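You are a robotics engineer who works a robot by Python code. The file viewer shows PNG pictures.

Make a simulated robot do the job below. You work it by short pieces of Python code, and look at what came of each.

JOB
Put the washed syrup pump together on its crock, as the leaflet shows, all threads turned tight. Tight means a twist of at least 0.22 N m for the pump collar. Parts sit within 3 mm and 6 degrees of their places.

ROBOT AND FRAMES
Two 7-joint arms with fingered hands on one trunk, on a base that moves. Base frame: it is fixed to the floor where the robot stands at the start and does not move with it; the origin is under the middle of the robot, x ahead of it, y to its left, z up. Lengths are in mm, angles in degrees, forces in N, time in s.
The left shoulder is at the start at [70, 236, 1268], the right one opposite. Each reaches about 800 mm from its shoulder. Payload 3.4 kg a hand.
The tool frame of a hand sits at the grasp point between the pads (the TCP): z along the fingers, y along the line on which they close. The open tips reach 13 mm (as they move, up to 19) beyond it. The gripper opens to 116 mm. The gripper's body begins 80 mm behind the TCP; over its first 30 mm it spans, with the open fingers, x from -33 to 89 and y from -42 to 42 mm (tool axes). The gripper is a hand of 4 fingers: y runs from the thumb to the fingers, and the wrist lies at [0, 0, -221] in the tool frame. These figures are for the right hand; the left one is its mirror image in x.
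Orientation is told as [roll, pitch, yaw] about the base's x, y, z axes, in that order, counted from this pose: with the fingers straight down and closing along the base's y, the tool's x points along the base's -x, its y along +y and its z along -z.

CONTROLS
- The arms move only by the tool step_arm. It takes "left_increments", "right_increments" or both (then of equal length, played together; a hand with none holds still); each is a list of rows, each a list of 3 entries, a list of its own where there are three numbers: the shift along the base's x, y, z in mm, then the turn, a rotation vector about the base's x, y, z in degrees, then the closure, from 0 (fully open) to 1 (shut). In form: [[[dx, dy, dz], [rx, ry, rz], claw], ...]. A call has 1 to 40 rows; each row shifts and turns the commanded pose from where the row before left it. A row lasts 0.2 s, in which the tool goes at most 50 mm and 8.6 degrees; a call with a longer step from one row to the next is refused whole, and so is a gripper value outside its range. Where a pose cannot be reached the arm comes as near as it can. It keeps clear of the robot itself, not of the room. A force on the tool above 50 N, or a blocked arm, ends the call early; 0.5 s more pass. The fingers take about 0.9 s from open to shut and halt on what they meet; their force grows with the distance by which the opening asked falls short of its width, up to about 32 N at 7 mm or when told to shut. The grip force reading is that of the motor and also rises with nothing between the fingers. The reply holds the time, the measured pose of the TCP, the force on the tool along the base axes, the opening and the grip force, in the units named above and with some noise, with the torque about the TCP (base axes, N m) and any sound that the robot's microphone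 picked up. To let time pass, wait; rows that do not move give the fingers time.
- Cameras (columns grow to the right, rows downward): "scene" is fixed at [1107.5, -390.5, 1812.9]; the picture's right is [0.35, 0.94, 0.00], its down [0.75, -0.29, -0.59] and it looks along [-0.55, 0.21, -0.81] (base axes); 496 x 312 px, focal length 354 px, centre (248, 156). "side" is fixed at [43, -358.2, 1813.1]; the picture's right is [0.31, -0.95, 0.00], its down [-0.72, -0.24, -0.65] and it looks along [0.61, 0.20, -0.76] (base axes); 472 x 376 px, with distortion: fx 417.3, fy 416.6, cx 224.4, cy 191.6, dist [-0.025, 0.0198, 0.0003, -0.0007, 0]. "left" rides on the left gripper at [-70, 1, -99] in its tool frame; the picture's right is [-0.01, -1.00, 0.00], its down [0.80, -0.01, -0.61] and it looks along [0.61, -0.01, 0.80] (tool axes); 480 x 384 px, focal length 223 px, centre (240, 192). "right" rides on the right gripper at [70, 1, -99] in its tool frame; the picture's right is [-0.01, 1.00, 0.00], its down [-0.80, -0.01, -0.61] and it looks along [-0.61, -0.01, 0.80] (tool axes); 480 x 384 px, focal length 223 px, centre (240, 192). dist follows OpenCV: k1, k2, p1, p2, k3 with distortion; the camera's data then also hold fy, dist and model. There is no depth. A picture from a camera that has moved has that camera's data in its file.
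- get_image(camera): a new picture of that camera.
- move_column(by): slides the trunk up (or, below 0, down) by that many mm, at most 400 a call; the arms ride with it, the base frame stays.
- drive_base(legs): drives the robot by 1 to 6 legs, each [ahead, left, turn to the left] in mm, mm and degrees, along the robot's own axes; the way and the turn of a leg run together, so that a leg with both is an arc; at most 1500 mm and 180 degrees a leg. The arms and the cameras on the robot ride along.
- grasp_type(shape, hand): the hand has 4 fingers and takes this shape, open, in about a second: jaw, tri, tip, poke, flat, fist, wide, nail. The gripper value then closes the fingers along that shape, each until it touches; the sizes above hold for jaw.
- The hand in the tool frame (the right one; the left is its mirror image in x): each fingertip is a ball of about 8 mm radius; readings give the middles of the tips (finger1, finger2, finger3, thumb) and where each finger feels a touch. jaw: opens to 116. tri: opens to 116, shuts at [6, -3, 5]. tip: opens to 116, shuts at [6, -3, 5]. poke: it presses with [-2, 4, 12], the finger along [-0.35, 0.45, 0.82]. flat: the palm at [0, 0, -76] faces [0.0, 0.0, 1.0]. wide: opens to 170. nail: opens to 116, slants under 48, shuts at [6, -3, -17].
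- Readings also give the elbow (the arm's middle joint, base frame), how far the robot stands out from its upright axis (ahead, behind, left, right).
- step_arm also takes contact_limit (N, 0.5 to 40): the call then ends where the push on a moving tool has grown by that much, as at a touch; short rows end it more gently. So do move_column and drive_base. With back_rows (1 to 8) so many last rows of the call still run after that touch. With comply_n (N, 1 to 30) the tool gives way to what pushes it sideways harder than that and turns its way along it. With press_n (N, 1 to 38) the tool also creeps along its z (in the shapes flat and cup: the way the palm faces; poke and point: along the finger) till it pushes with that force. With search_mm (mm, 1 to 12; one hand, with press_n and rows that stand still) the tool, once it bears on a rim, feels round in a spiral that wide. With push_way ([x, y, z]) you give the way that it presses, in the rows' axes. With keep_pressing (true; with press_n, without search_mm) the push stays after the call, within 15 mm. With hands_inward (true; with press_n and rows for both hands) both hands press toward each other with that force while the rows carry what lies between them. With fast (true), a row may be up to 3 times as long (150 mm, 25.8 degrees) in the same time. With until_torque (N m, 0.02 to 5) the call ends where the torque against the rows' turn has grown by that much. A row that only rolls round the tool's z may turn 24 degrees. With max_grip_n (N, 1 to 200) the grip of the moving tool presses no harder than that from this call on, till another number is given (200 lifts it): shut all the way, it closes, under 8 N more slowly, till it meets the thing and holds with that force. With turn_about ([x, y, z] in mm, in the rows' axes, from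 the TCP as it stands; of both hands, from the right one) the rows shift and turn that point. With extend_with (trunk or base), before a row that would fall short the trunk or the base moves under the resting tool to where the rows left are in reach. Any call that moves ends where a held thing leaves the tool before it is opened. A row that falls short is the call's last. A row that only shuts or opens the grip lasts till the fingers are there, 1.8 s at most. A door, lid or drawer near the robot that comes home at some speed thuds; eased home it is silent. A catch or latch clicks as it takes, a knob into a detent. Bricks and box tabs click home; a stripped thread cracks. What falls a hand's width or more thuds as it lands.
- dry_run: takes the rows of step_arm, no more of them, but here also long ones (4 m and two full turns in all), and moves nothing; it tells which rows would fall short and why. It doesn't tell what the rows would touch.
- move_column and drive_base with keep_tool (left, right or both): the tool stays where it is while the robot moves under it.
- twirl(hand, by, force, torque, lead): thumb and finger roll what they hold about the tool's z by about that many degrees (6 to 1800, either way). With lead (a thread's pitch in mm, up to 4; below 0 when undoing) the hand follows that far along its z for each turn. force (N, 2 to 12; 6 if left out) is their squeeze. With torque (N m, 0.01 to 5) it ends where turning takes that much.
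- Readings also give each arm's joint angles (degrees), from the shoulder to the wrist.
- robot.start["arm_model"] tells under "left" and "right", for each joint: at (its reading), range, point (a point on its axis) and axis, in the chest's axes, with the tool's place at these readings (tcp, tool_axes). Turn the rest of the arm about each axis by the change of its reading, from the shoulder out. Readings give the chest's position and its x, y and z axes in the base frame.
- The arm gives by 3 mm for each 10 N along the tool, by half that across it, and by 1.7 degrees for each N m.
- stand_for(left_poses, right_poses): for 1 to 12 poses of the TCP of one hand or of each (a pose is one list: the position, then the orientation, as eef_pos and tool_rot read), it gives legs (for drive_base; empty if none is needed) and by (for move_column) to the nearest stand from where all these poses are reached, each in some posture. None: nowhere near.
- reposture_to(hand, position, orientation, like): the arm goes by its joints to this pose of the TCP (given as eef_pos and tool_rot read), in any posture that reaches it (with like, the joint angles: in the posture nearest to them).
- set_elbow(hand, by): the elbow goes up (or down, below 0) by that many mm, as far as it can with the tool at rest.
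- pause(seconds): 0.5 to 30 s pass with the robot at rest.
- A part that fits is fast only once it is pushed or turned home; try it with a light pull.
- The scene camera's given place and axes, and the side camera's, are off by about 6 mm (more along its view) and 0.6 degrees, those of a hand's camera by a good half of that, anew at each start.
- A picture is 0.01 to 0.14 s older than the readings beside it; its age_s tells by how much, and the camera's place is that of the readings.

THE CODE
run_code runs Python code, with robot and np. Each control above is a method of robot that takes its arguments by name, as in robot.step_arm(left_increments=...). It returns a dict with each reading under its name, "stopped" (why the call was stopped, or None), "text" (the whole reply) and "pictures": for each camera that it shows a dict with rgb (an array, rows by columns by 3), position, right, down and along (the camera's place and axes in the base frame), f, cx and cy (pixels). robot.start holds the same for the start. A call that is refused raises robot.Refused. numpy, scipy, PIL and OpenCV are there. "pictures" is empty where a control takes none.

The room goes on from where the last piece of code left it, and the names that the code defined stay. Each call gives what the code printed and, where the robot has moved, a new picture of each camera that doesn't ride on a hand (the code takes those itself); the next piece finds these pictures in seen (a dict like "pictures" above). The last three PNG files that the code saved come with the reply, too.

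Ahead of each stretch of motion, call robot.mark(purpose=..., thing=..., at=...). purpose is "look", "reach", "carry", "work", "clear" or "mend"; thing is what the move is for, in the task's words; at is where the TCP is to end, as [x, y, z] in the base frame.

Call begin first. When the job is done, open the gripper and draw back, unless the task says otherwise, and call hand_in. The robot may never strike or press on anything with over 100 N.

Request:
begin()

```text
The code runs in /workdir/runs/start0.
time: 0.0
left_eef_pos: [473.4, 48.3, 1253.5]
left_tool_rot: [0.0, 0.1, 0.0]
left_contact_force: [-0.7, 1.2, 0.0]
left_moment: [0.0, 0.01, 0.0]
left_finger_gap: 115.9
left_grasp_force: 0.1
left_shape: jaw
left_fingertips: [[-18.6, 66.8, 5.7], [19.3, 66.3, 5.2], [18.9, -66.4, 4.6], [-18.8, -65.3, 4.7]]
left_joint angles: [115.1, 18.2, -86.6, 77.2, -68.6, 105.6, -27.3]
left_elbow: [313.2, 294.0, 1383.1]
right_eef_pos: [297.2, -181.5, 1233.0]
right_tool_rot: [0.1, -0.1, -0.2]
right_contact_force: [0.1, -0.1, -0.3]
right_moment: [0.0, 0.02, 0.03]
right_finger_gap: 115.6
right_grasp_force: 0.2
right_shape: jaw
right_fingertips: [[19.5, 65.3, 5.3], [-19.2, 65.5, 5.3], [-18.7, -66.3, 5.1], [19.1, -65.2, 4.9]]
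right_joint angles: [-1.5, 135.7, 38.6, 129.8, -34.7, 81.8, 143.1]
right_elbow: [96.5, -413.3, 1476.4]
trunk travel left (down, up): [-775.0, 165.0]
robot x, y, heading: [0.3, 1.6, -0.1]
stands out: [568.0, 263.0, 359.0, 490.0]
chest position: [1.9, -0.8, 1267.9]
chest axes: [[1.0, 0.0, -0.0023], [0.0, 1.0, 0.0006], [0.0023, -0.0006, 1.0]]
at 0 s; pictures: scene, side
```

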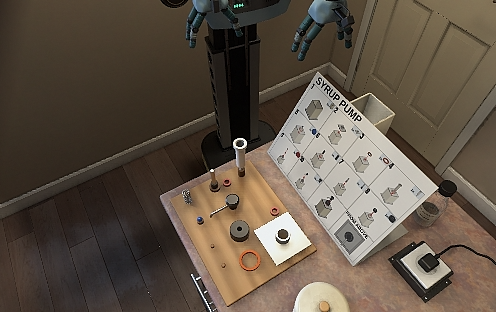

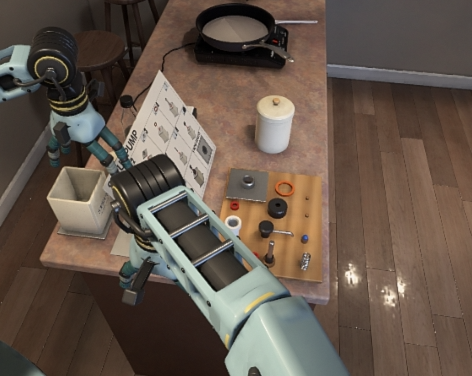

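```python
from PIL import Image
import cv2, json
def save(p, name, s=3, box=None):
    im = Image.fromarray(p['rgb'] if isinstance(p,dict) else p)
    if box: im = im.crop(box)
    im = im.resize((int(im.width*s), int(im.height*s)), Image.LANCZOS)
    im.save(name)
print(robot.start.keys())
P0={}
for c in ['scene','side','left','right']:
    r = robot.get_image(camera=c)
    P0[c]=r['pictures'][c]
    print(c, {k:v for k,v in P0[c].items() if k!='rgb'})
save(P0['scene'],'a.png',3)
save(P0['left'],'b.png',2.5)
save(P0['right'],'c.png',2.5)
print(robot.start['arm_model'])
```

```text
dict_keys(['stopped', 'text', 'time', 'left_eef_pos', 'left_tool_rot', 'left_contact_force', 'left_moment', 'left_finger_gap', 'left_grasp_force', 'left_shape', 'left_fingertips', 'left_joint angles', 'left_elbow', 'right_eef_pos', 'right_tool_rot', 'right_contact_force', 'right_moment', 'right_finger_gap', 'right_grasp_force', 'right_shape', 'right_fingertips', 'right_joint angles', 'right_elbow', 'trunk travel left (down, up)', 'robot x, y, heading', 'stands out', 'chest position', 'chest axes', 'pictures', 'arm_model'])
scene {'position': array([1107.5, -390.5, 1812.9]), 'right': array([0.3548, 0.935 , 0.    ]), 'down': array([ 0.7547, -0.2864, -0.5902]), 'along': array([-0.5518,  0.2094, -0.8072]), 'f': 354.4, 'cx': 248.0, 'cy': 156.0, 'age_s': 0.084}
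side {'position': array([  43. , -358.2, 1813.1]), 'right': array([ 0.3141, -0.9494,  0.    ]), 'down': array([-0.7246, -0.2398, -0.6461]), 'along': array([ 0.6134,  0.203 , -0.7632]), 'f': 417.3, 'cx': 224.4, 'cy': 191.6, 'fy': 416.6, 'dist': array([-0.025 ,  0.0198,  0.0003, -0.0007,  0.    ]), 'model': 'radial', 'age_s': 0.076}
left {'position': array([ 543.4,   49.7, 1352.8]), 'right': array([ 9.4e-03, -1.0e+00, -4.0e-04]), 'down': array([-0.7941, -0.0077,  0.6077]), 'along': array([-0.6077, -0.0054, -0.7942]), 'f': 223.4, 'cx': 240.0, 'cy': 192.0, 'age_s': 0.056}
right {'position': array([ 229.4, -182.2, 1334.2]), 'right': array([0.0111, 0.9999, 0.0027]), 'down': array([ 0.7952, -0.0105,  0.6063]), 'along': array([ 0.6062, -0.0045, -0.7953]), 'f': 223.4, 'cx': 240.0, 'cy': 192.0, 'age_s': 0.031}
{'left': {'at': [115.06, 18.19, -86.6, 77.2, -68.64, 105.64, -27.26], 'range': [[-66.0, 170.0], [-23.0, 147.0], [-147.0, 147.0], [2.0, 144.0], [-164.0, 164.0], [-115.0, 115.0], [-172.0, 172.0]], 'point': [[67.1, 169.9, 0.1], [67.1, 236.8, 0.1], [137.7, 262.5, 33.3], [309.6, 295.1, 116.0], [374.8, 226.8, 152.5], [465.8, 50.2, 208.6], [466.0, 50.2, 153.6]], 'axis': [[0.0, -1.0, 0.0006], [-0.4257, 0.0005, 0.9049], [-0.8596, -0.3124, -0.4042], [0.4417, -0.0568, -0.8954], [-0.4408, 0.8554, -0.2718], [0.8886, 0.4587, 0.0024], [-0.0032, 0.001, 1.0]], 'slides': [False, False, False, False, False, False, False], 'tcp': [466.5, 50.0, -12.8], 'tool_axes': [[-1.0, -0.0008, -0.0032], [-0.0008, 1.0, -0.001], [0.0032, -0.001, -1.0]]}, 'right': {'at': [-1.54, 135.7, 38.64, 129.79, -34.66, 81.82, 143.08], 'range': [[-66.0, 170.0], [-23.0, 147.0], [-147.0, 147.0], [2.0, 144.0], [-164.0, 164.0], [-115.0, 115.0], [-172.0, 172.0]], 'point': [[67.1, -168.4, 0.3], [67.1, -235.3, 0.4], [68.6, -292.6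, 59.1], [94.6, -413.4, 208.1], [167.5, -343.8, 218.1], [290.7, -180.7, 189.6], [291.0, -180.7, 134.6]], 'axis': [[0.0, -1.0, 0.0006], [-0.9997, 0.0, 0.0246], [0.0176, -0.6979, 0.7159], [-0.6108, 0.5594, 0.5604], [0.597, 0.7903, -0.1381], [-0.7982, 0.6024, -0.0036], [0.0054, 0.0012, -1.0]], 'slides': [False, False, False, False, False, False, False], 'tcp': [291.9, -180.5, -31.8], 'tool_axes': [[-1.0, 0.002, -0.0054], [0.002, 1.0, 0.0012], [0.0054, 0.0012, -1.0]]}}
at 0 s; pictures: a.png, b.png, c.png
```

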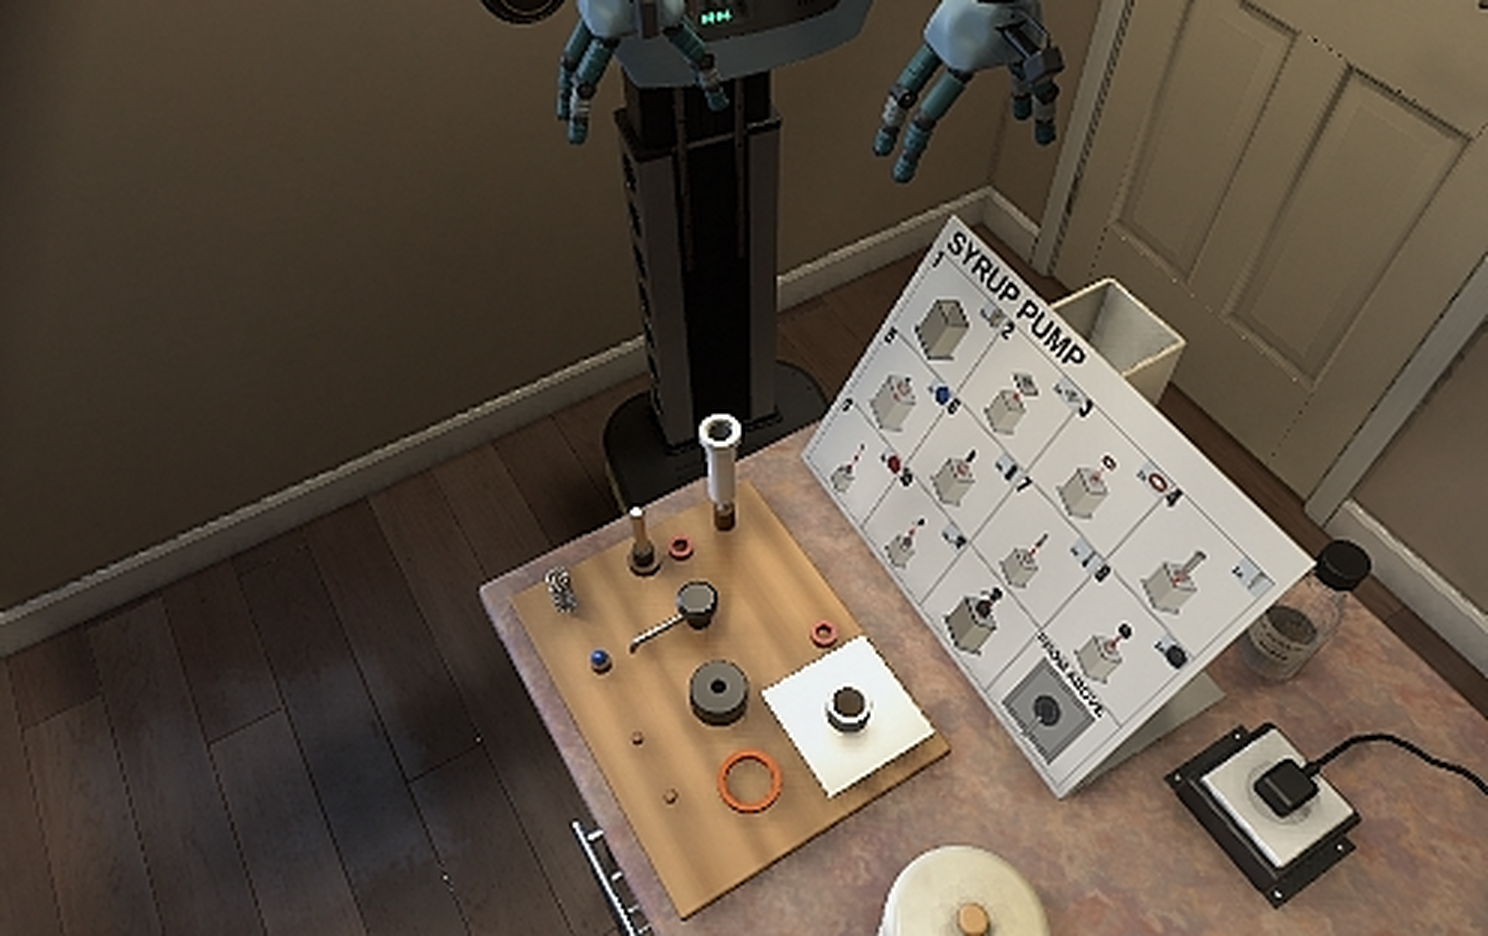

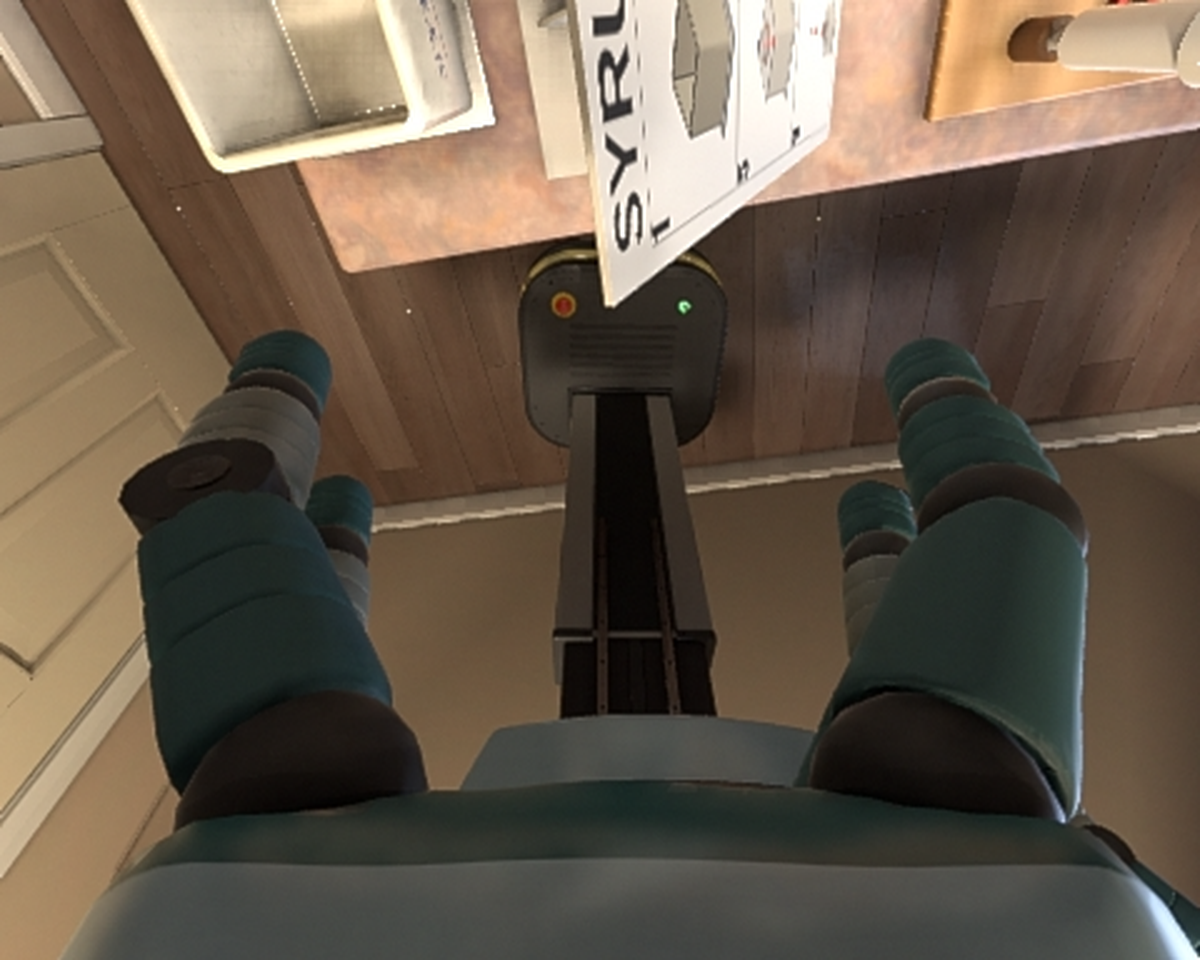

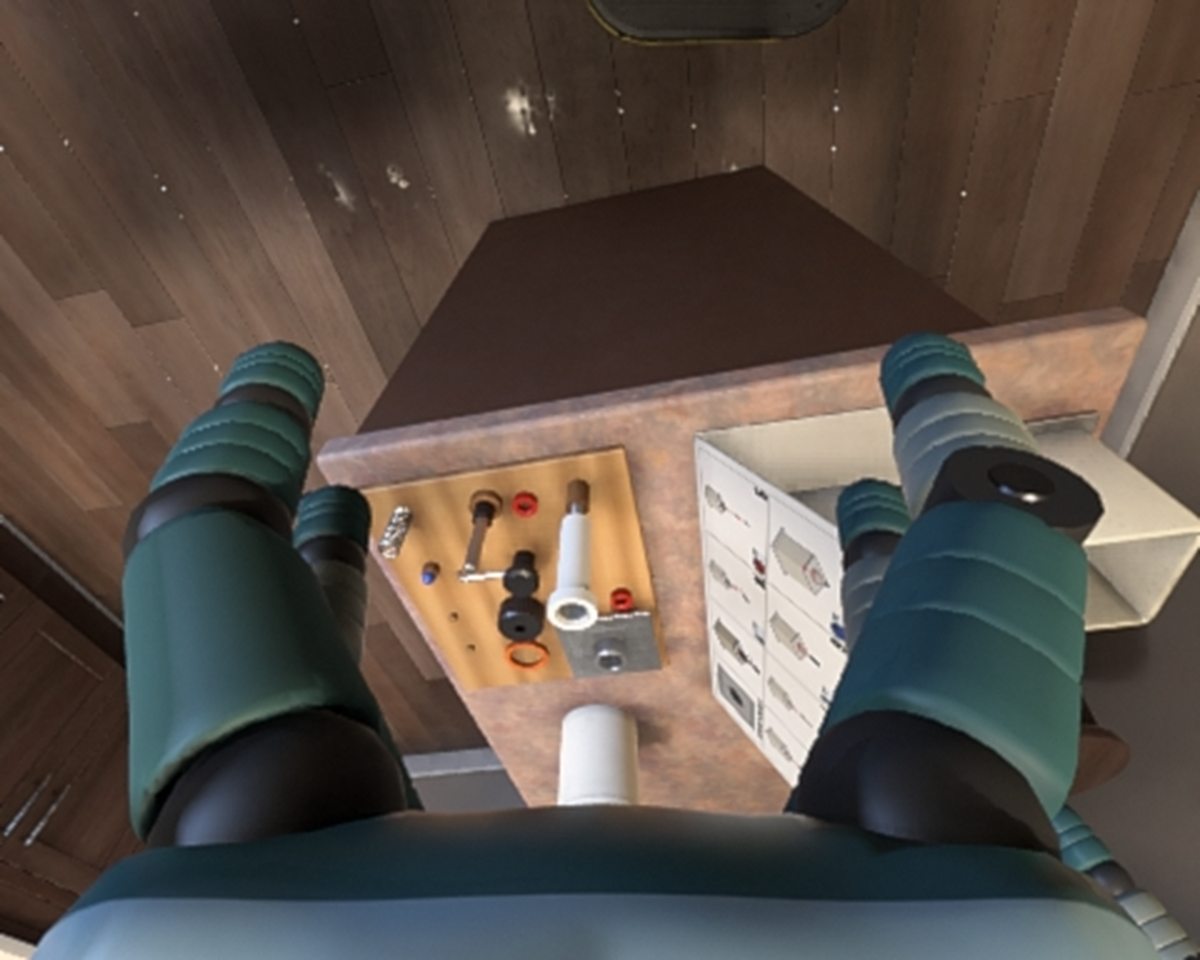

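```python
def avg(c,n=8):
    ims=[robot.get_image(camera=c)['pictures'][c] for i in range(n)]
    p=dict(ims[0]); p['rgb']=np.clip(np.mean([i['rgb'].astype(float) for i in ims],0),0,255).astype(np.uint8)
    return p
A={c:avg(c,12) for c in ['scene','side','left','right']}
src=np.float32([[951/3,214/3],[1316/3,564/3],[1059/3,797/3],[802/3,457/3]])-0.5
W,H=1500,1150
M=cv2.getPerspectiveTransform(src,np.float32([[0,0],[W,0],[W,H],[0,H]]))
w=cv2.warpPerspective(A['scene']['rgb'],M,(W,H),flags=cv2.INTER_LANCZOS4)
Image.fromarray(w).save('a.png')
save(A['scene'],'b.png',7,(150,125,330,312))
save(A['side'],'c.png',4,(30,50,340,320))
```

```text
at 0 s; pictures: a.png, b.png, c.png
```

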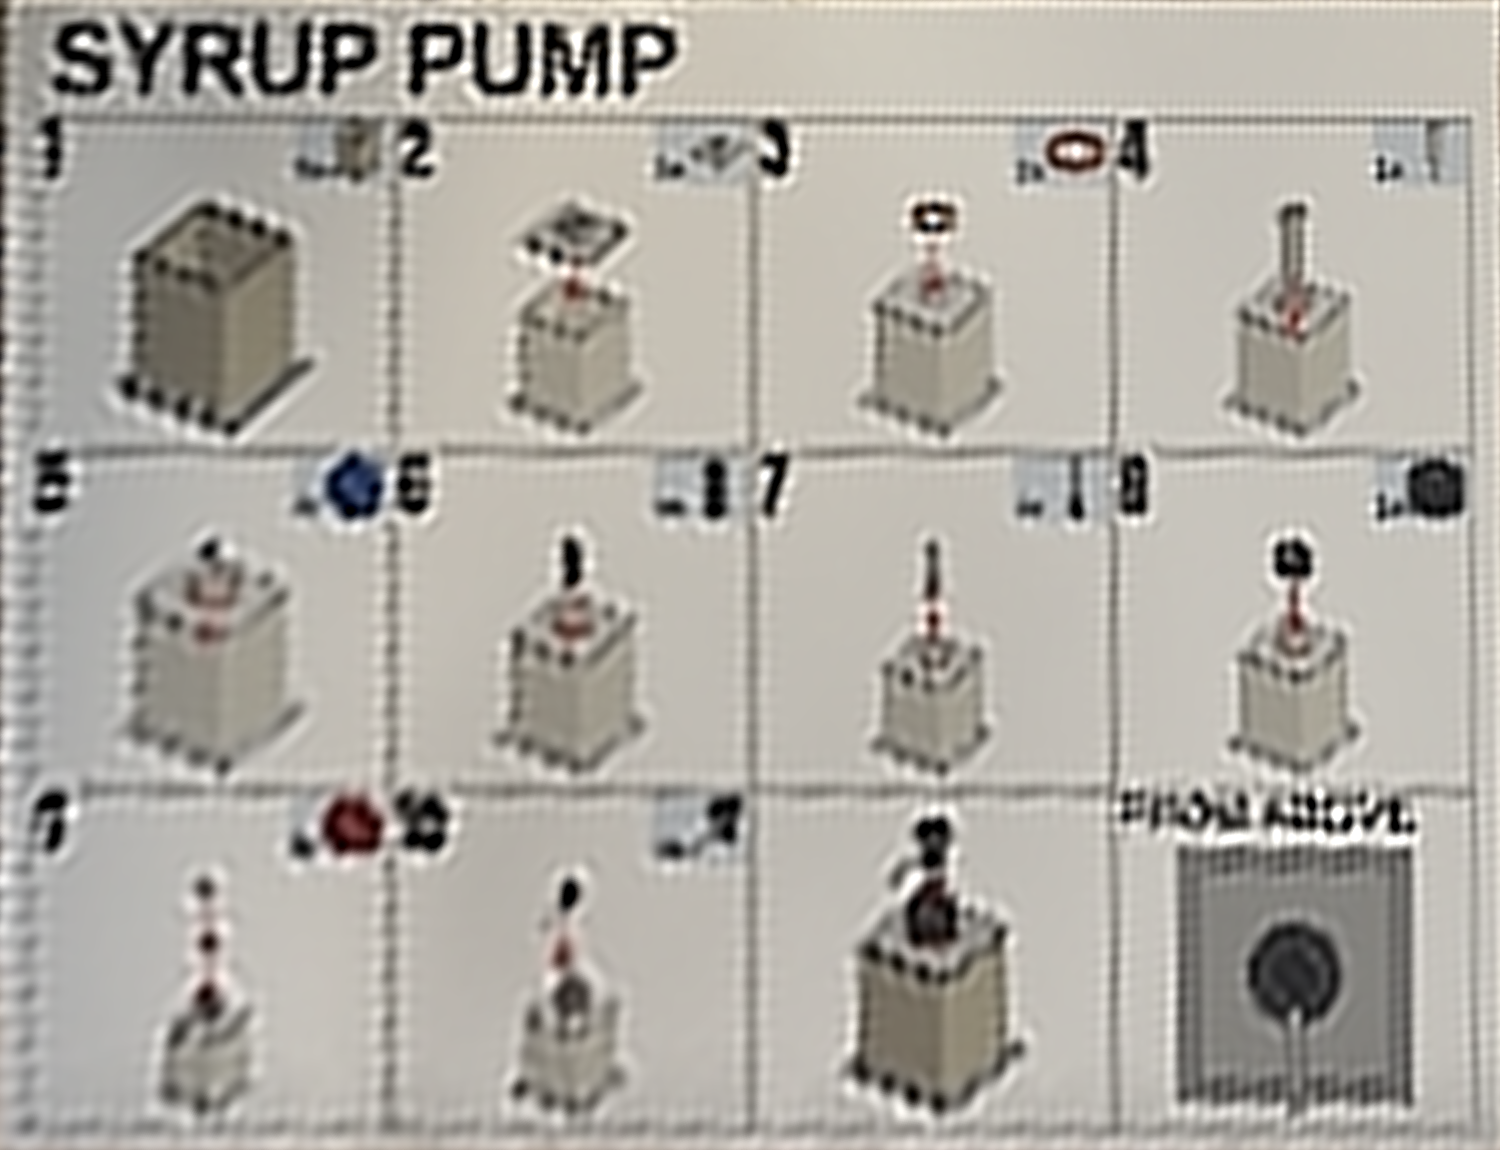

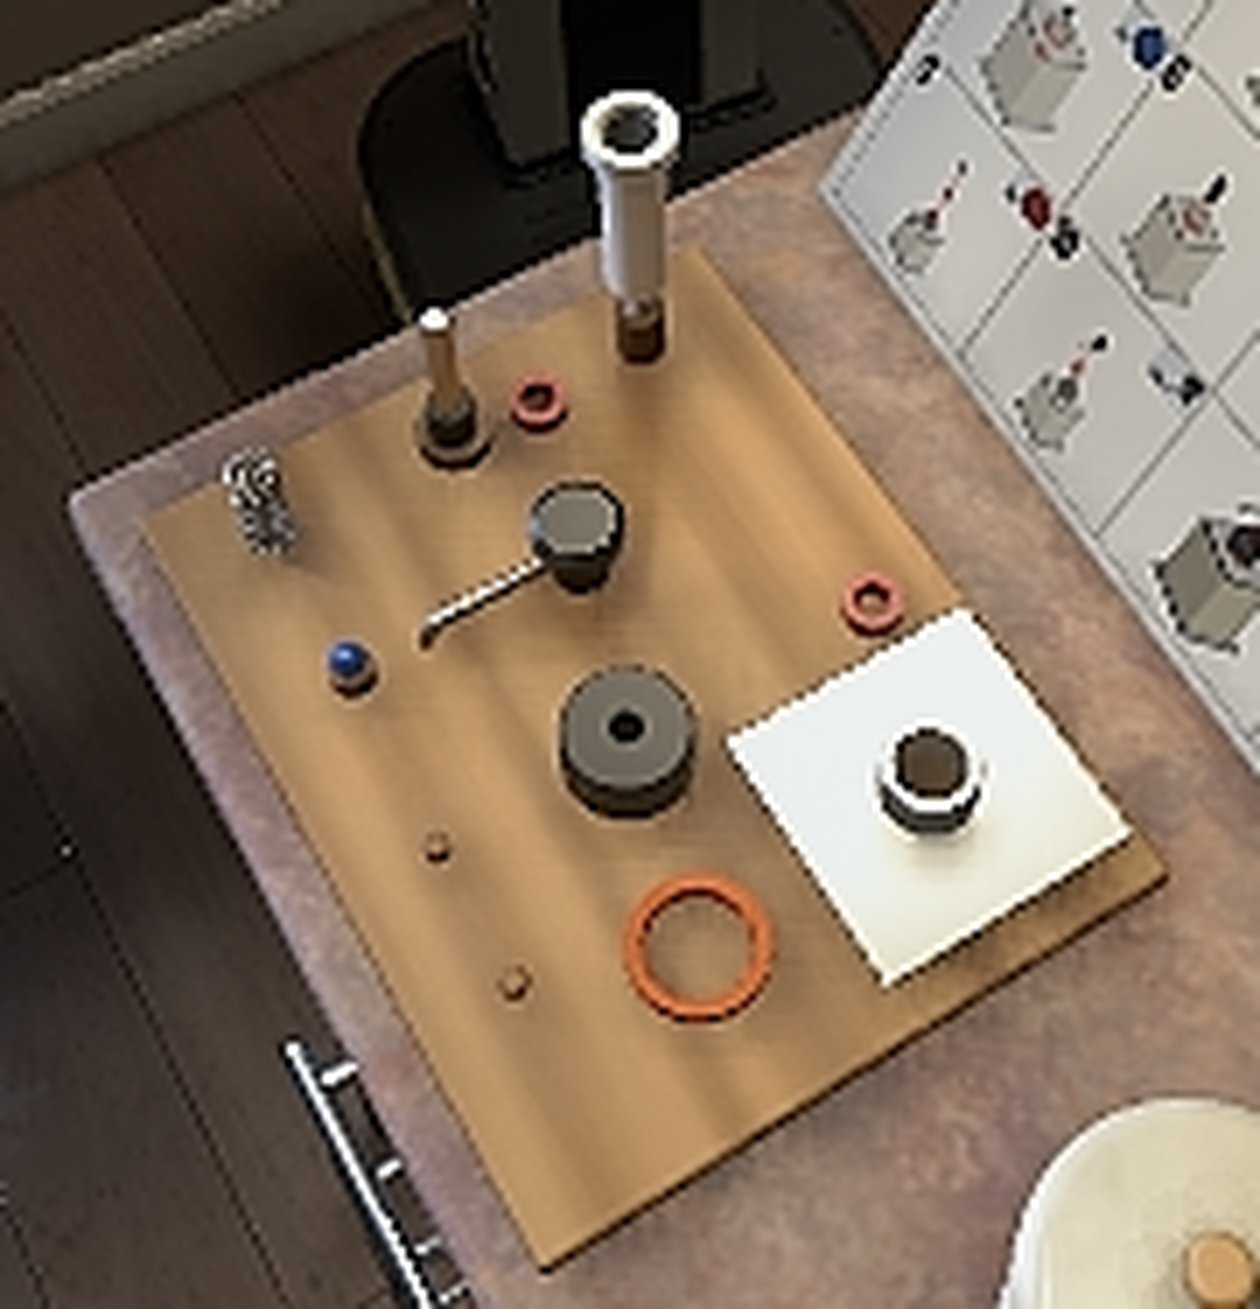

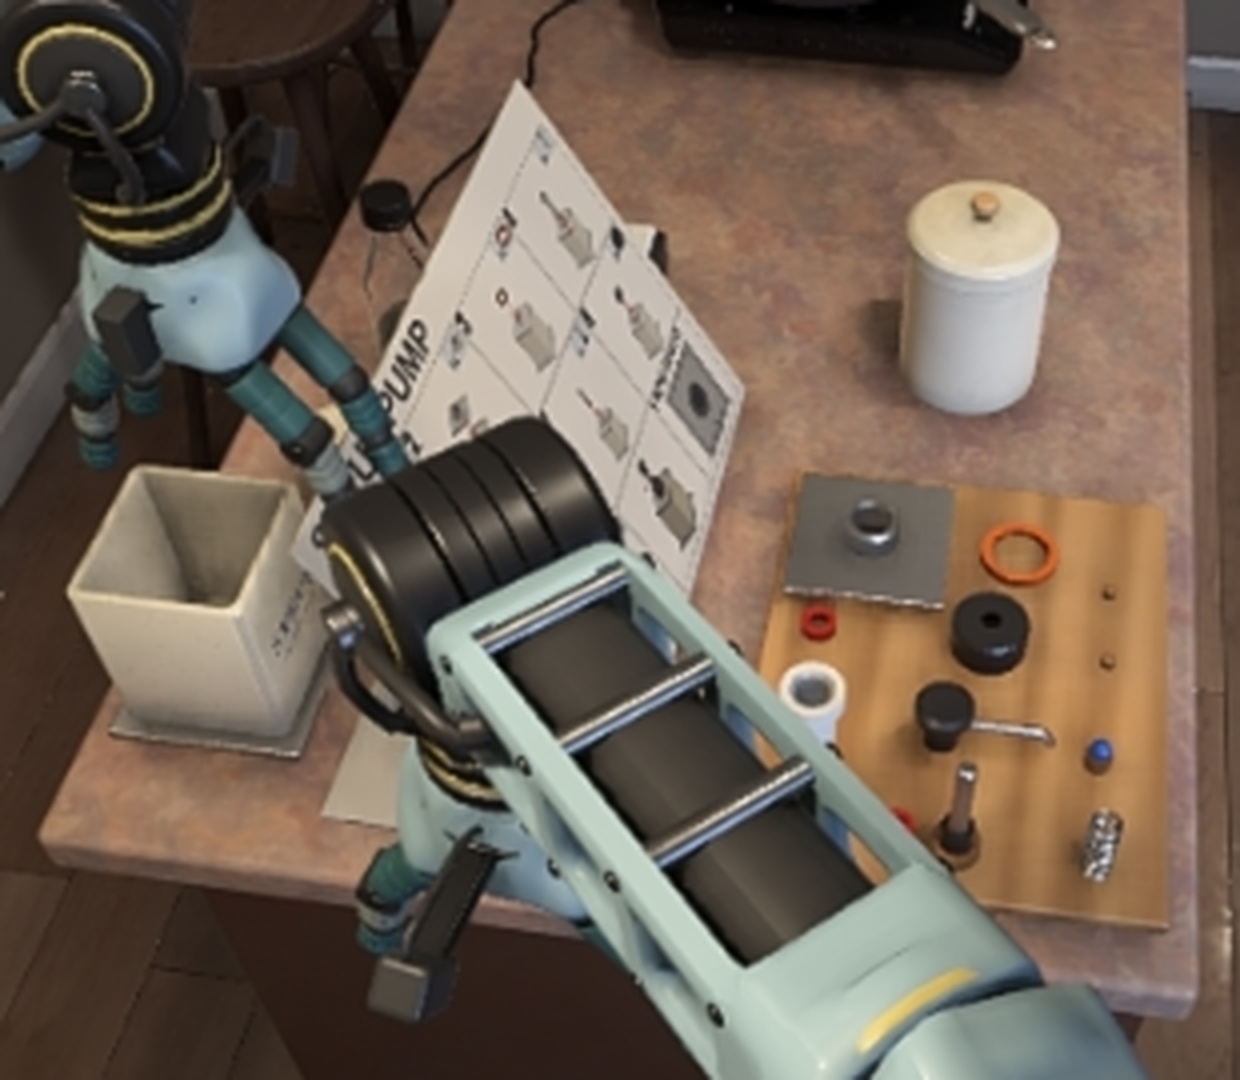

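```python
from scipy.spatial.transform import Rotation as Rot
np.set_printoptions(precision=1, suppress=True, linewidth=160)
def ray(p,u,v):
    fx=p['f']; fy=p.get('fy',fx)
    if 'dist' in p and p['dist'] is not None:
        K=np.array([[fx,0,p['cx']],[0,fy,p['cy']],[0,0,1.]])
        x,y=cv2.undistortPoints(np.array([[[u,v]]],float),K,np.array(p['dist'],float))[0,0]
    else: x,y=(u-p['cx'])/fx,(v-p['cy'])/fy
    d=np.array(p['along'])+x*np.array(p['right'])+y*np.array(p['down'])
    return np.array(p['position'],float), d/np.linalg.norm(d)
def proj(p,X):
    X=np.atleast_2d(np.array(X,float))-p['position']
    z=X@p['along']; x=X@p['right']/z; y=X@p['down']/z
    if 'dist' in p and p['dist'] is not None:
        k1,k2,p1,p2,k3=p['dist']; r2=x*x+y*y; k=1+k1*r2+k2*r2**2+k3*r2**3
        x,y=x*k+2*p1*x*y+p2*(r2+2*x*x), y*k+p1*(r2+2*y*y)+2*p2*x*y
    return np.squeeze(np.c_[p['cx']+p['f']*x, p['cy']+p.get('fy',p['f'])*y])
def onz(p,u,v,z):
    o,d=ray(p,u,v); return o+d*(z-o[2])/d[2]
def tri(*obs):
    Am=np.zeros((3,3)); b=np.zeros(3); rs=[]
    for p,u,v in obs:
        o,d=ray(p,u,v); Q=np.eye(3)-np.outer(d,d); Am+=Q; b+=Q@o; rs.append((o,Q))
    X=np.linalg.solve(Am,b)
    return X, np.array([np.linalg.norm(Q@(X-o)) for o,Q in rs])
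sc=lambda u,v:(A['scene'],150+u/7,125+v/7)
sd=lambda u,v:(A['side'],30+u/4,50+v/4)
rt=lambda u,v:(A['right'],u/2.5,v/2.5)
lf=lambda u,v:(A['left'],u/2.5,v/2.5)
s3=lambda u,v:(A['scene'],u/3,v/3)
pts={'ball':[sc(348,662),sd(1100,751),rt(429,577)],
'cyltop':[sc(631,130),sd(813,687),rt(572,609)],
'pistontop':[sc(433,321),sd(967,769),rt(467,573)],
'headtop':[sc(577,520),sd(945,705),rt(521,580)],
'collartop':[sc(627,727),sd(991,619),rt(521,623)],
'gasket':[sc(698,945),sd(1019,552),rt(527,655)],
'red_far':[sc(872,598),sd(819,617),rt(622,602)],
'red_near':[sc(539,397),rt(525,505)],
'lidneck':[sc(931,763),sd(873,518),rt(610,660)],
'lidc1':[sc(727,741),sd(944,603)],
'lidc2':[sc(963,607),sd(784,590)],
'lidc3':[sc(1131,830),sd(805,474)],
'lidc4':[sc(887,986),sd(954,487)],
'springtop':[sc(250,475),sd(1106,822),rt(390,548)],
'spouttip':[sc(428,640),sd(1050,740)],
'peg1':[sc(438,845),sd(1108,660)],'peg2':[sc(514,982),sd(1109,591)],
'board_nr':[sc(137,517),sd(1168,921)],
'board_fr':[sc(543,1267),sd(1166,507)],
'board_nl':[sc(697,243),rt(624,448),lf(929,118)],
'leaf_top_far':[s3(1316,564),sd(520,79)],
'leaf_bot_far':[s3(1059,797),sd(745,388)],
'leaf_top_near':[s3(951,214),sd(292,550),lf(612,305)],
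'leaf_bot_near':[s3(802,457),rt(696,435),lf(830,137)],
'crock_nl':[s3(1111,280),sd(69,594),lf(222,172)],
'crock_fl':[s3(1185,342),sd(136,465)],
'crock_nr':[sd(240,612),lf(420,135)],
'table_nr':[sc(70,500),sd(1196,1000),rt(320,455)],
'table_nl':[sd(40,835),lf(345,272),rt(1143,320)],
'jar':[s3(972,915),sd(985,203)],
}
for k,o in pts.items(): print(k,*tri(*o))
```

```text
ball [ 662.  -363.5  936. ] [2.5 4.6 3.7]
cyltop [ 556.4 -205.3 1070.4] [2.8 6.1 5.9]
pistontop [ 573.1 -294.6 1013.2] [2.1 2.7 2.8]
headtop [ 647.2 -263.9  958.1] [3.3 6.8 6.1]
collartop [ 731.3 -273.8  945.8] [3.5 8.2 7.3]
gasket [ 812.4 -276.3  927.6] [3.4 6.8 5.7]
red_far [ 708.7 -162.7  934.3] [2.9 6.2 5.5]
red_near [ 568.  -253.8  928.4] [2. 2.]
lidneck [ 788.  -175.6  953.5] [4.2 7.2 6.3]
lidc1 [ 746.9 -240.   943.4] [2.9 2.9]
lidc2 [ 726.4 -133.5  940.8] [3.3 3.3]
lidc3 [ 832.3 -114.4  942.8] [3.5 3.5]
lidc4 [ 853.3 -220.2  942.3] [2.4 2.4]
springtop [ 588.6 -377.   969.5] [1.7 5.3 4.7]
spouttip [ 664.1 -331.8  937.8] [2.3 2.3]
peg1 [ 742.7 -353.6  932.3] [3.1 3.1]
peg2 [ 801.5 -343.2  932.2] [2.8 2.8]
board_nr [ 565.3 -425.2  929.4] [2.4 2.4]
board_fr [ 895.6 -365.8  927.7] [4. 4.]
board_nl [ 511.3 -162.1  920.4] [2.9 1.8 2.4]
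leaf_top_far [ 895.   104.9 1186.5] [3.4 3.4]
leaf_bot_far [917.3 -39.2 928.7] [3.7 3.7]
leaf_top_near [ 482.2   43.9 1184. ] [0.6 1.5 1.7]
leaf_bot_near [500.8 -99.5 917.3] [4.3 2.2 4.5]
crock_nl [ 499.9  232.4 1055.5] [4.8 0.9 5.2]
crock_fl [ 603.1  252.3 1059. ] [2. 2.]
crock_nr [ 514.8  126.9 1063.6] [2.5 2.5]
table_nr [ 531.  -450.7  901. ] [2.5 5.5 3.9]
table_nl [406.7 246.6 911.3] [6.9 0.4 6.6]
jar [ 997.7 -193.4 1081.6] [3.4 3.4]
at 0 s; pictures: none, as the robot has not moved
```

```python
print('cab',onz(*rt(492,222),0),onz(*rt(763,166),0))
print('cab top',onz(*rt(358,433),880),onz(*rt(985,327),880))
for z in (100,200,300):
    print(z,'basefront',onz(*rt(720,42),z),onz(*rt(590,0),z),onz(*rt(845,0),z),'L',onz(*lf(520,320),z),onz(*lf(727,320),z),onz(*lf(620,392),z), onz(*lf(570,248),z))
print('wall',onz(*lf(400,522),0),onz(*lf(1100,430),0), onz(*s3(1040,265),0),onz(*s3(1310,540),0))
print(robot.start['text'])
poses=[[812,-276,935,0,0,10],[788,-176,955,0,0,10],[588,-377,960,0,0,10],[559,190,1090,0,0,10],[559,190,1300,0,0,10],[556,-205,1350,0,0,10]]
r=robot.stand_for(right_poses=poses); print(r['text'])
save(A['left'],'a.png',5,(30,0,350,130))
save(A['right'],'b.png',6,(130,160,350,330))
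```

```text
cab [ 522.9 -421.5    0. ] [420.2 162.4   0. ]
cab top [ 515.8 -416.3  880. ] [416.9 143.3 880. ]
100 basefront [214.8  30.2 100. ] [ 156.8 -194.7  100. ] [161.5 233.7 100. ] L [ 49.7 230.9 100. ] [  54.3 -248.6  100. ] [-135.4   -6.6  100. ] [210.2 111.4 100. ]
200 basefront [216.  13. 200.] [ 162.7 -193.7  200. ] [167. 200. 200.] L [ 89.1 216.4 200. ] [  93.3 -224.8  200. ] [-81.3  -2.1 200. ] [236.8 106.4 200. ]
300 basefront [217.1  -4.2 300. ] [ 168.6 -192.7  300. ] [172.5 166.3 300. ] L [128.5 202.  300. ] [ 132.4 -201.   300. ] [-27.1   2.4 300. ] [263.4 101.5 300. ]
wall [-669.2  686.2    0. ] [ -298.3 -1384.4     0. ] [-451.2  978.3   -0. ] [ 440.2 1081.3    0. ]
time: 0.0
left_eef_pos: [473.4, 48.3, 1253.5]
left_tool_rot: [0.0, 0.1, 0.0]
left_contact_force: [-0.7, 1.2, 0.0]
left_moment: [0.0, 0.01, 0.0]
left_finger_gap: 115.9
left_grasp_force: 0.1
left_shape: jaw
left_fingertips: [[-18.6, 66.8, 5.7], [19.3, 66.3, 5.2], [18.9, -66.4, 4.6], [-18.8, -65.3, 4.7]]
left_joint angles: [115.1, 18.2, -86.6, 77.2, -68.6, 105.6, -27.3]
left_elbow: [313.2, 294.0, 1383.1]
right_eef_pos: [297.2, -181.5, 1233.0]
right_tool_rot: [0.1, -0.1, -0.2]
right_contact_force: [0.1, -0.1, -0.3]
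right_moment: [0.0, 0.02, 0.03]
right_finger_gap: 115.6
right_grasp_force: 0.2
right_shape: jaw
right_fingertips: [[19.5, 65.3, 5.3], [-19.2, 65.5, 5.3], [-18.7, -66.3, 5.1], [19.1, -65.2, 4.9]]
right_joint angles: [-1.5, 135.7, 38.6, 129.8, -34.7, 81.8, 143.1]
right_elbow: [96.5, -413.3, 1476.4]
trunk travel left (down, up): [-775.0, 165.0]
robot x, y, heading: [0.3, 1.6, -0.1]
stands out: [568.0, 263.0, 359.0, 490.0]
chest position: [1.9, -0.8, 1267.9]
chest axes: [[1.0, 0.0, -0.0023], [0.0, 1.0, 0.0006], [0.0023, -0.0006, 1.0]]
legs: [[150.0, -75.0, 0.0], [0.0, 0.0, 60.0]]
by: 0.0
at 0 s; pictures: scene, side, a.png, b.png
```

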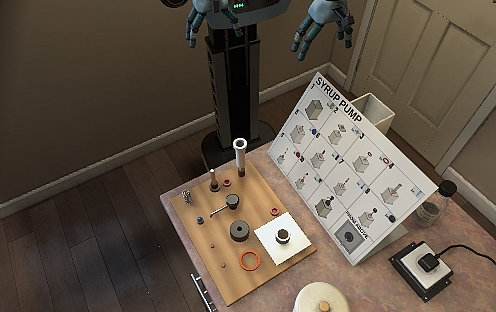

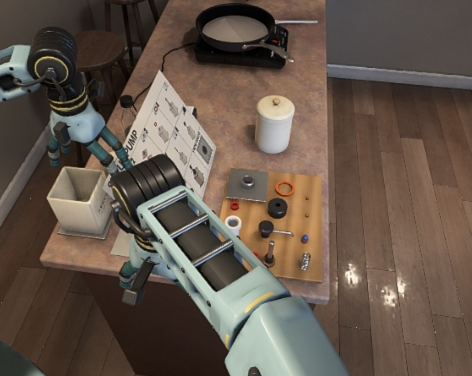

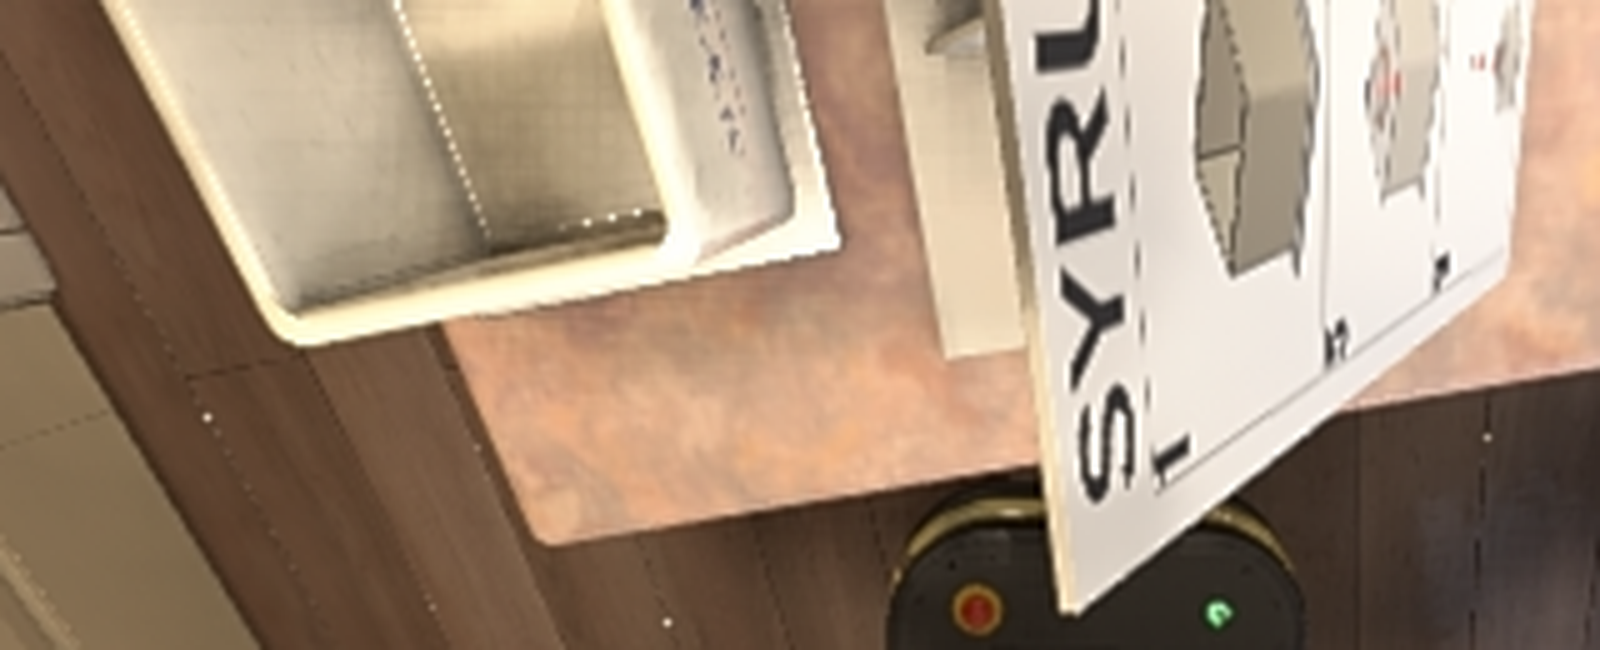

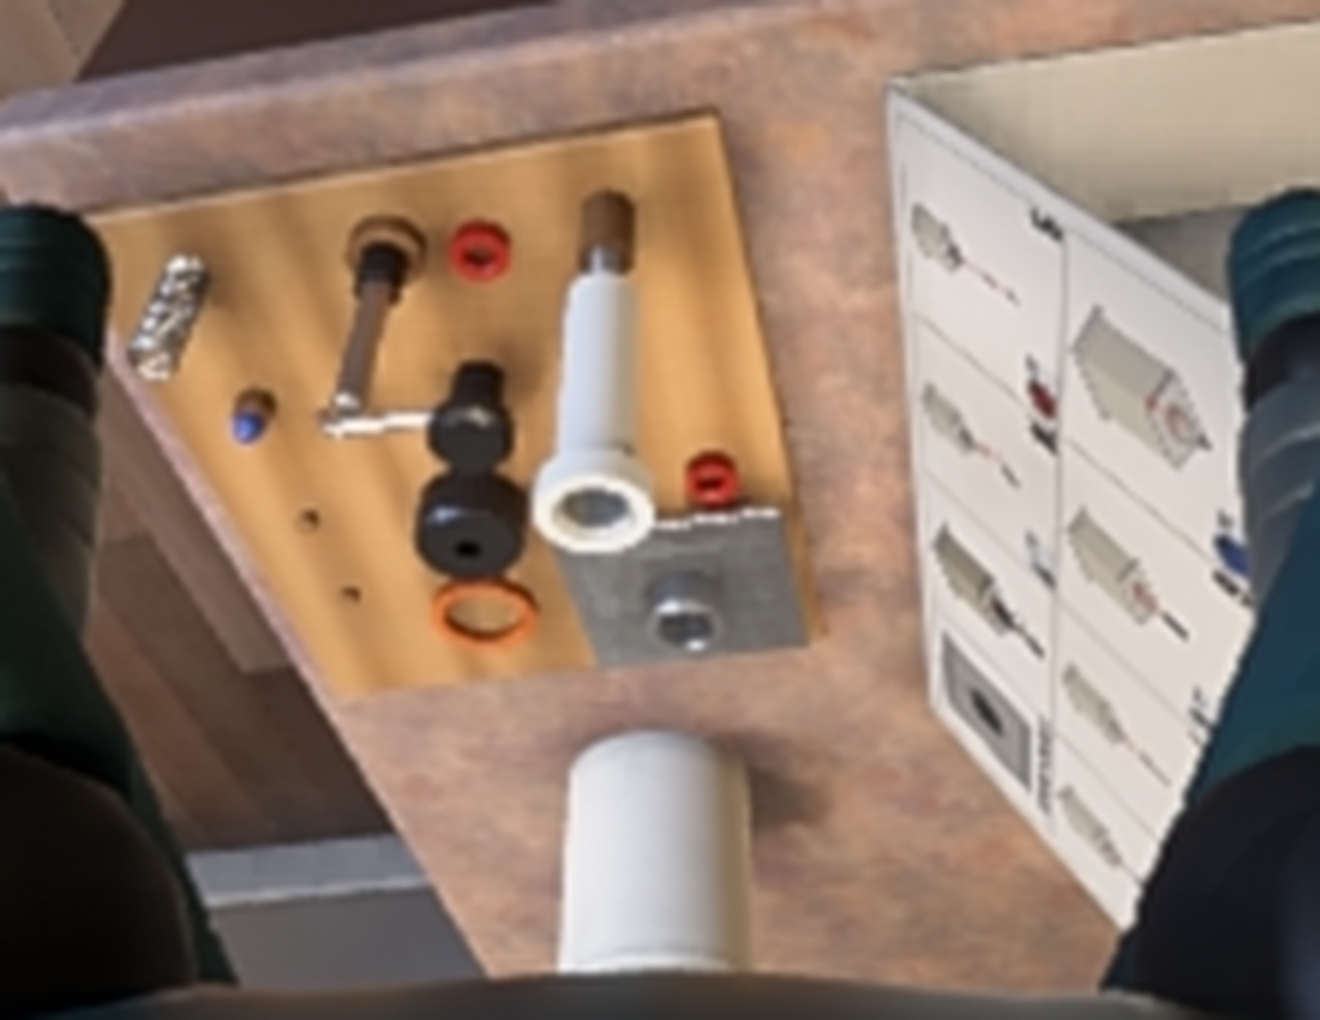

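```python
from scipy.optimize import least_squares
AM=robot.start['arm_model']
R0=np.diag([-1.,1,-1])
def rpy2R(rpy): return Rot.from_euler('xyz',rpy,degrees=True).as_matrix()@R0
def R2rpy(R): return Rot.from_matrix(R@R0.T).as_euler('xyz',degrees=True)
def Rz(a): return Rot.from_euler('z',a,degrees=True).as_matrix()
def fk(hand,q):
    m=AM[hand]; R=np.eye(3); t=np.zeros(3); P=[]
    for i in range(7):
        a=np.array(m['axis'][i]); a/=np.linalg.norm(a); p=np.array(m['point'][i])
        P.append(R@p+t)
        Ri=Rot.from_rotvec(a*np.radians(q[i]-m['at'][i])).as_matrix()
        t=R@(p-Ri@p)+t; R=R@Ri
    return R@np.array(m['tcp'])+t, R@np.array(m['tool_axes']).T, P
def ik(hand,pos,rpy,chest,head,q0,w=0.02):
    Rc=Rz(head); pt=Rc.T@(np.array(pos)-chest); Rt=Rc.T@rpy2R(rpy)
    lo,hi=np.array(AM[hand]['range']).T
    def f(q):
        p,R,_=fk(hand,q)
        return np.r_[p-pt, 200*Rot.from_matrix(R@Rt.T).as_rotvec(), 1.5*((q-(lo+hi)/2)/((hi-lo)/2))**3]
    s=least_squares(f,np.clip(q0,lo+1,hi-1),bounds=(lo,hi))
    p,R,P=fk(hand,s.x)
    return s.x, np.linalg.norm(f(s.x)[:6]), np.min(np.minimum(s.x-lo,hi-s.x)), Rc@P[3]+chest
T=Rz(10)
tests={'gasket':[812,-276,930],'lid':[788,-176,950],'spring':[588,-377,960],'red':[568,-254,930],'cyl':[556,-205,1060],'cylhi':[550,-40,1350],'cylhi2':[559,190,1340],'crock':[559,190,1080],'crock2':[559,190,1200]}
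for head,uv,dz in [(45,(115,-50),100),(45,(115,-50),140),(55,(115,-70),120),(35,(125,-20),100)]:
    b=T@np.array([*uv,0]); chest=b+[0,0,1268+dz]
    print('head',head,'base',b,'dz',dz)
    for k,p in tests.items():
        q,e,m,el=ik('right',p,[0,0,100],chest,head,np.array([30,80,20,90,-40,80,0.]))
        print('  ',k,q,'err %.1f margin %.0f'%(e,m),el)
```

```text
head 45 base [121.9 -29.3   0. ] dz 100
   gasket [ 25.   80.3 -59.8  54.9 -76.4  57.    2.7] err 0.0 margin 53 [ 553.9 -305.5 1310.9]
   lid [ 32.4  82.  -62.   74.6 -88.9  60.1  25.4] err 0.0 margin 55 [ 556.8 -305.1 1322.5]
   spring [ -2.8 118.5 -85.6 107.4  -6.2  11.2 -46.7] err 0.0 margin 29 [ 520.5 -322.6 1473.7]
   red [  10.   110.8  -80.6  121.  -115.1   21.    65.2] err 0.0 margin 23 [ 518.1 -341.5 1439.1]
   cyl [ 40.6 131.8 -82.6 142.  -95.1  46.3  49.5] err 0.0 margin 2 [ 421.  -378.1 1492.9]
   cylhi [ 22.1 123.4   8.6 126.  -45.3  95.6  69. ] err 0.0 margin 18 [ 472.7 -330.7 1521.9]
   cylhi2 [-43.7 146.8  62.3  90.1 -52.6  91.7  82.9] err 0.0 margin 0 [ 551.7 -113.6 1535.1]
   crock [ 87.9  42.  -99.2 101.3 -93.6  79.9  94.7] err 0.0 margin 35 [ 607.2 -106.  1356.2]
   crock2 [-53.8 144.5  54.6 101.9 -63.1  73.5  88.3] err 0.0 margin 2 [ 576.2 -105.4 1494.9]
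head 45 base [121.9 -29.3   0. ] dz 140
   gasket [ 27.5  72.4 -63.4  44.4 -75.6  55.   -2. ] err 0.0 margin 42 [ 557.9 -283.8 1319.6]
   lid [ 33.   76.4 -66.   67.7 -88.9  56.2  23.2] err 0.0 margin 59 [ 561.  -290.2 1339.8]
   spring [ -5.3 110.5 -83.6 101.7  -5.4   8.7 -47.4] err 0.0 margin 37 [ 530.6 -329.7 1477.1]
   red [   7.6  102.6  -80.2  114.3 -121.8   20.5   70.8] err 0.0 margin 30 [ 529.2 -340.9 1441. ]
   cyl [  26.6  124.9  -79.5  138.3 -103.3   36.3   58.7] err 0.0 margin 6 [ 466.7 -357.3 1529.9]
   cylhi [ 23.8 121.1   2.  131.6 -50.2  90.6  70.6] err 0.0 margin 12 [ 478.8 -335.6 1550. ]
   cylhi2 [-46.1 145.4  60.2  94.9 -55.2  86.3  84.6] err 0.0 margin 2 [ 559.7 -114.8 1564.5]
   crock [ 81.2  41.1 -97.9  98.9 -98.8  77.6  94.3] err 0.0 margin 37 [ 604.4 -103.4 1370.6]
   crock2 [-57.7 145.1  52.4 102.8 -66.6  68.7  89.7] err 0.0 margin 2 [ 581.4  -97.2 1521.1]
head 55 base [125.4 -49.    0. ] dz 120
   gasket [ -33.9   63.1   22.1   57.3 -101.8   66.3    2. ] err 0.0 margin 32 [ 536.7 -305.6 1278.9]
   lid [ -35.1   63.    22.2   77.9 -109.1   70.9   23. ] err 0.0 margin 31 [ 535.2 -307.5 1279.6]
   spring [ -22.   112.6  -87.9  105.  -109.1  -21.2   66.2] err 0.0 margin 34 [ 589.9 -255.3 1460.9]
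   red [  30.3  111.5 -109.8  119.5 -131.2   15.8   80. ] err 0.0 margin 25 [ 546.5 -318.6 1448.6]
   cyl [ 20.1 138.6 -87.1 143.1 -98.9  22.4  56.9] err 0.0 margin 1 [ 486.3 -296.6 1563.7]
   cylhi [ 46.  125.2 -14.4 133.7 -47.2  97.3  72.7] err 0.0 margin 10 [ 491.2 -333.5 1513.7]
   cylhi2 [-35.2 136.7  51.  100.  -53.2  88.3  87.6] err 0.0 margin 10 [ 576.2 -114.3 1553.3]
   crock [ 81.   54.7 -94.9 107.6 -98.6  80.   98.9] err 0.0 margin 35 [ 628.5 -101.3 1358.3]
   crock2 [-46.4 135.1  43.  109.9 -65.1  69.4  92.9] err 0.0 margin 12 [ 597.7  -97.  1516.7]
head 35 base [126.6   2.    0. ] dz 100
   gasket [ 47.4  67.2 -72.8  45.1 -84.8  63.1  -0.8] err 0.0 margin 43 [ 539.  -291.3 1286.2]
   lid [ 51.9  69.7 -75.7  67.6 -93.6  65.3  22. ] err 0.0 margin 50 [ 539.7 -297.5 1299.9]
   spring [  5.5 115.1 -76.9 104.6 -57.1  20.9  -3.9] err 0.0 margin 32 [ 463.4 -366.1 1459.4]
   red [   5.1  105.8  -65.8  118.  -107.8   30.    52.6] err 0.0 margin 26 [ 477.4 -369.5 1418.6]
   cyl [ 38.2 121.2 -72.4 138.4 -94.9  52.9  48. ] err 0.0 margin 6 [ 404.3 -393.7 1466.6]
   cylhi [  4.8 123.7  24.9 122.4 -45.8  93.7  65.2] err 0.0 margin 21 [ 452.9 -326.2 1531.9]
   cylhi2 [-63.6 147.   89.9  92.  -67.1  99.6  86.7] err 16.9 margin 0 [ 567.7 -128.8 1477.8]
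   crock [  89.4   31.5 -101.    97.3  -91.9   78.9   91. ] err 0.0 margin 36 [ 587.7 -107.6 1360.9]
   crock2 [-66.  147.   70.8 100.9 -71.3  79.2  88. ] err 9.1 margin 0 [ 574.6 -125.7 1459.6]
at 0 s; pictures: none, as the robot has not moved
```

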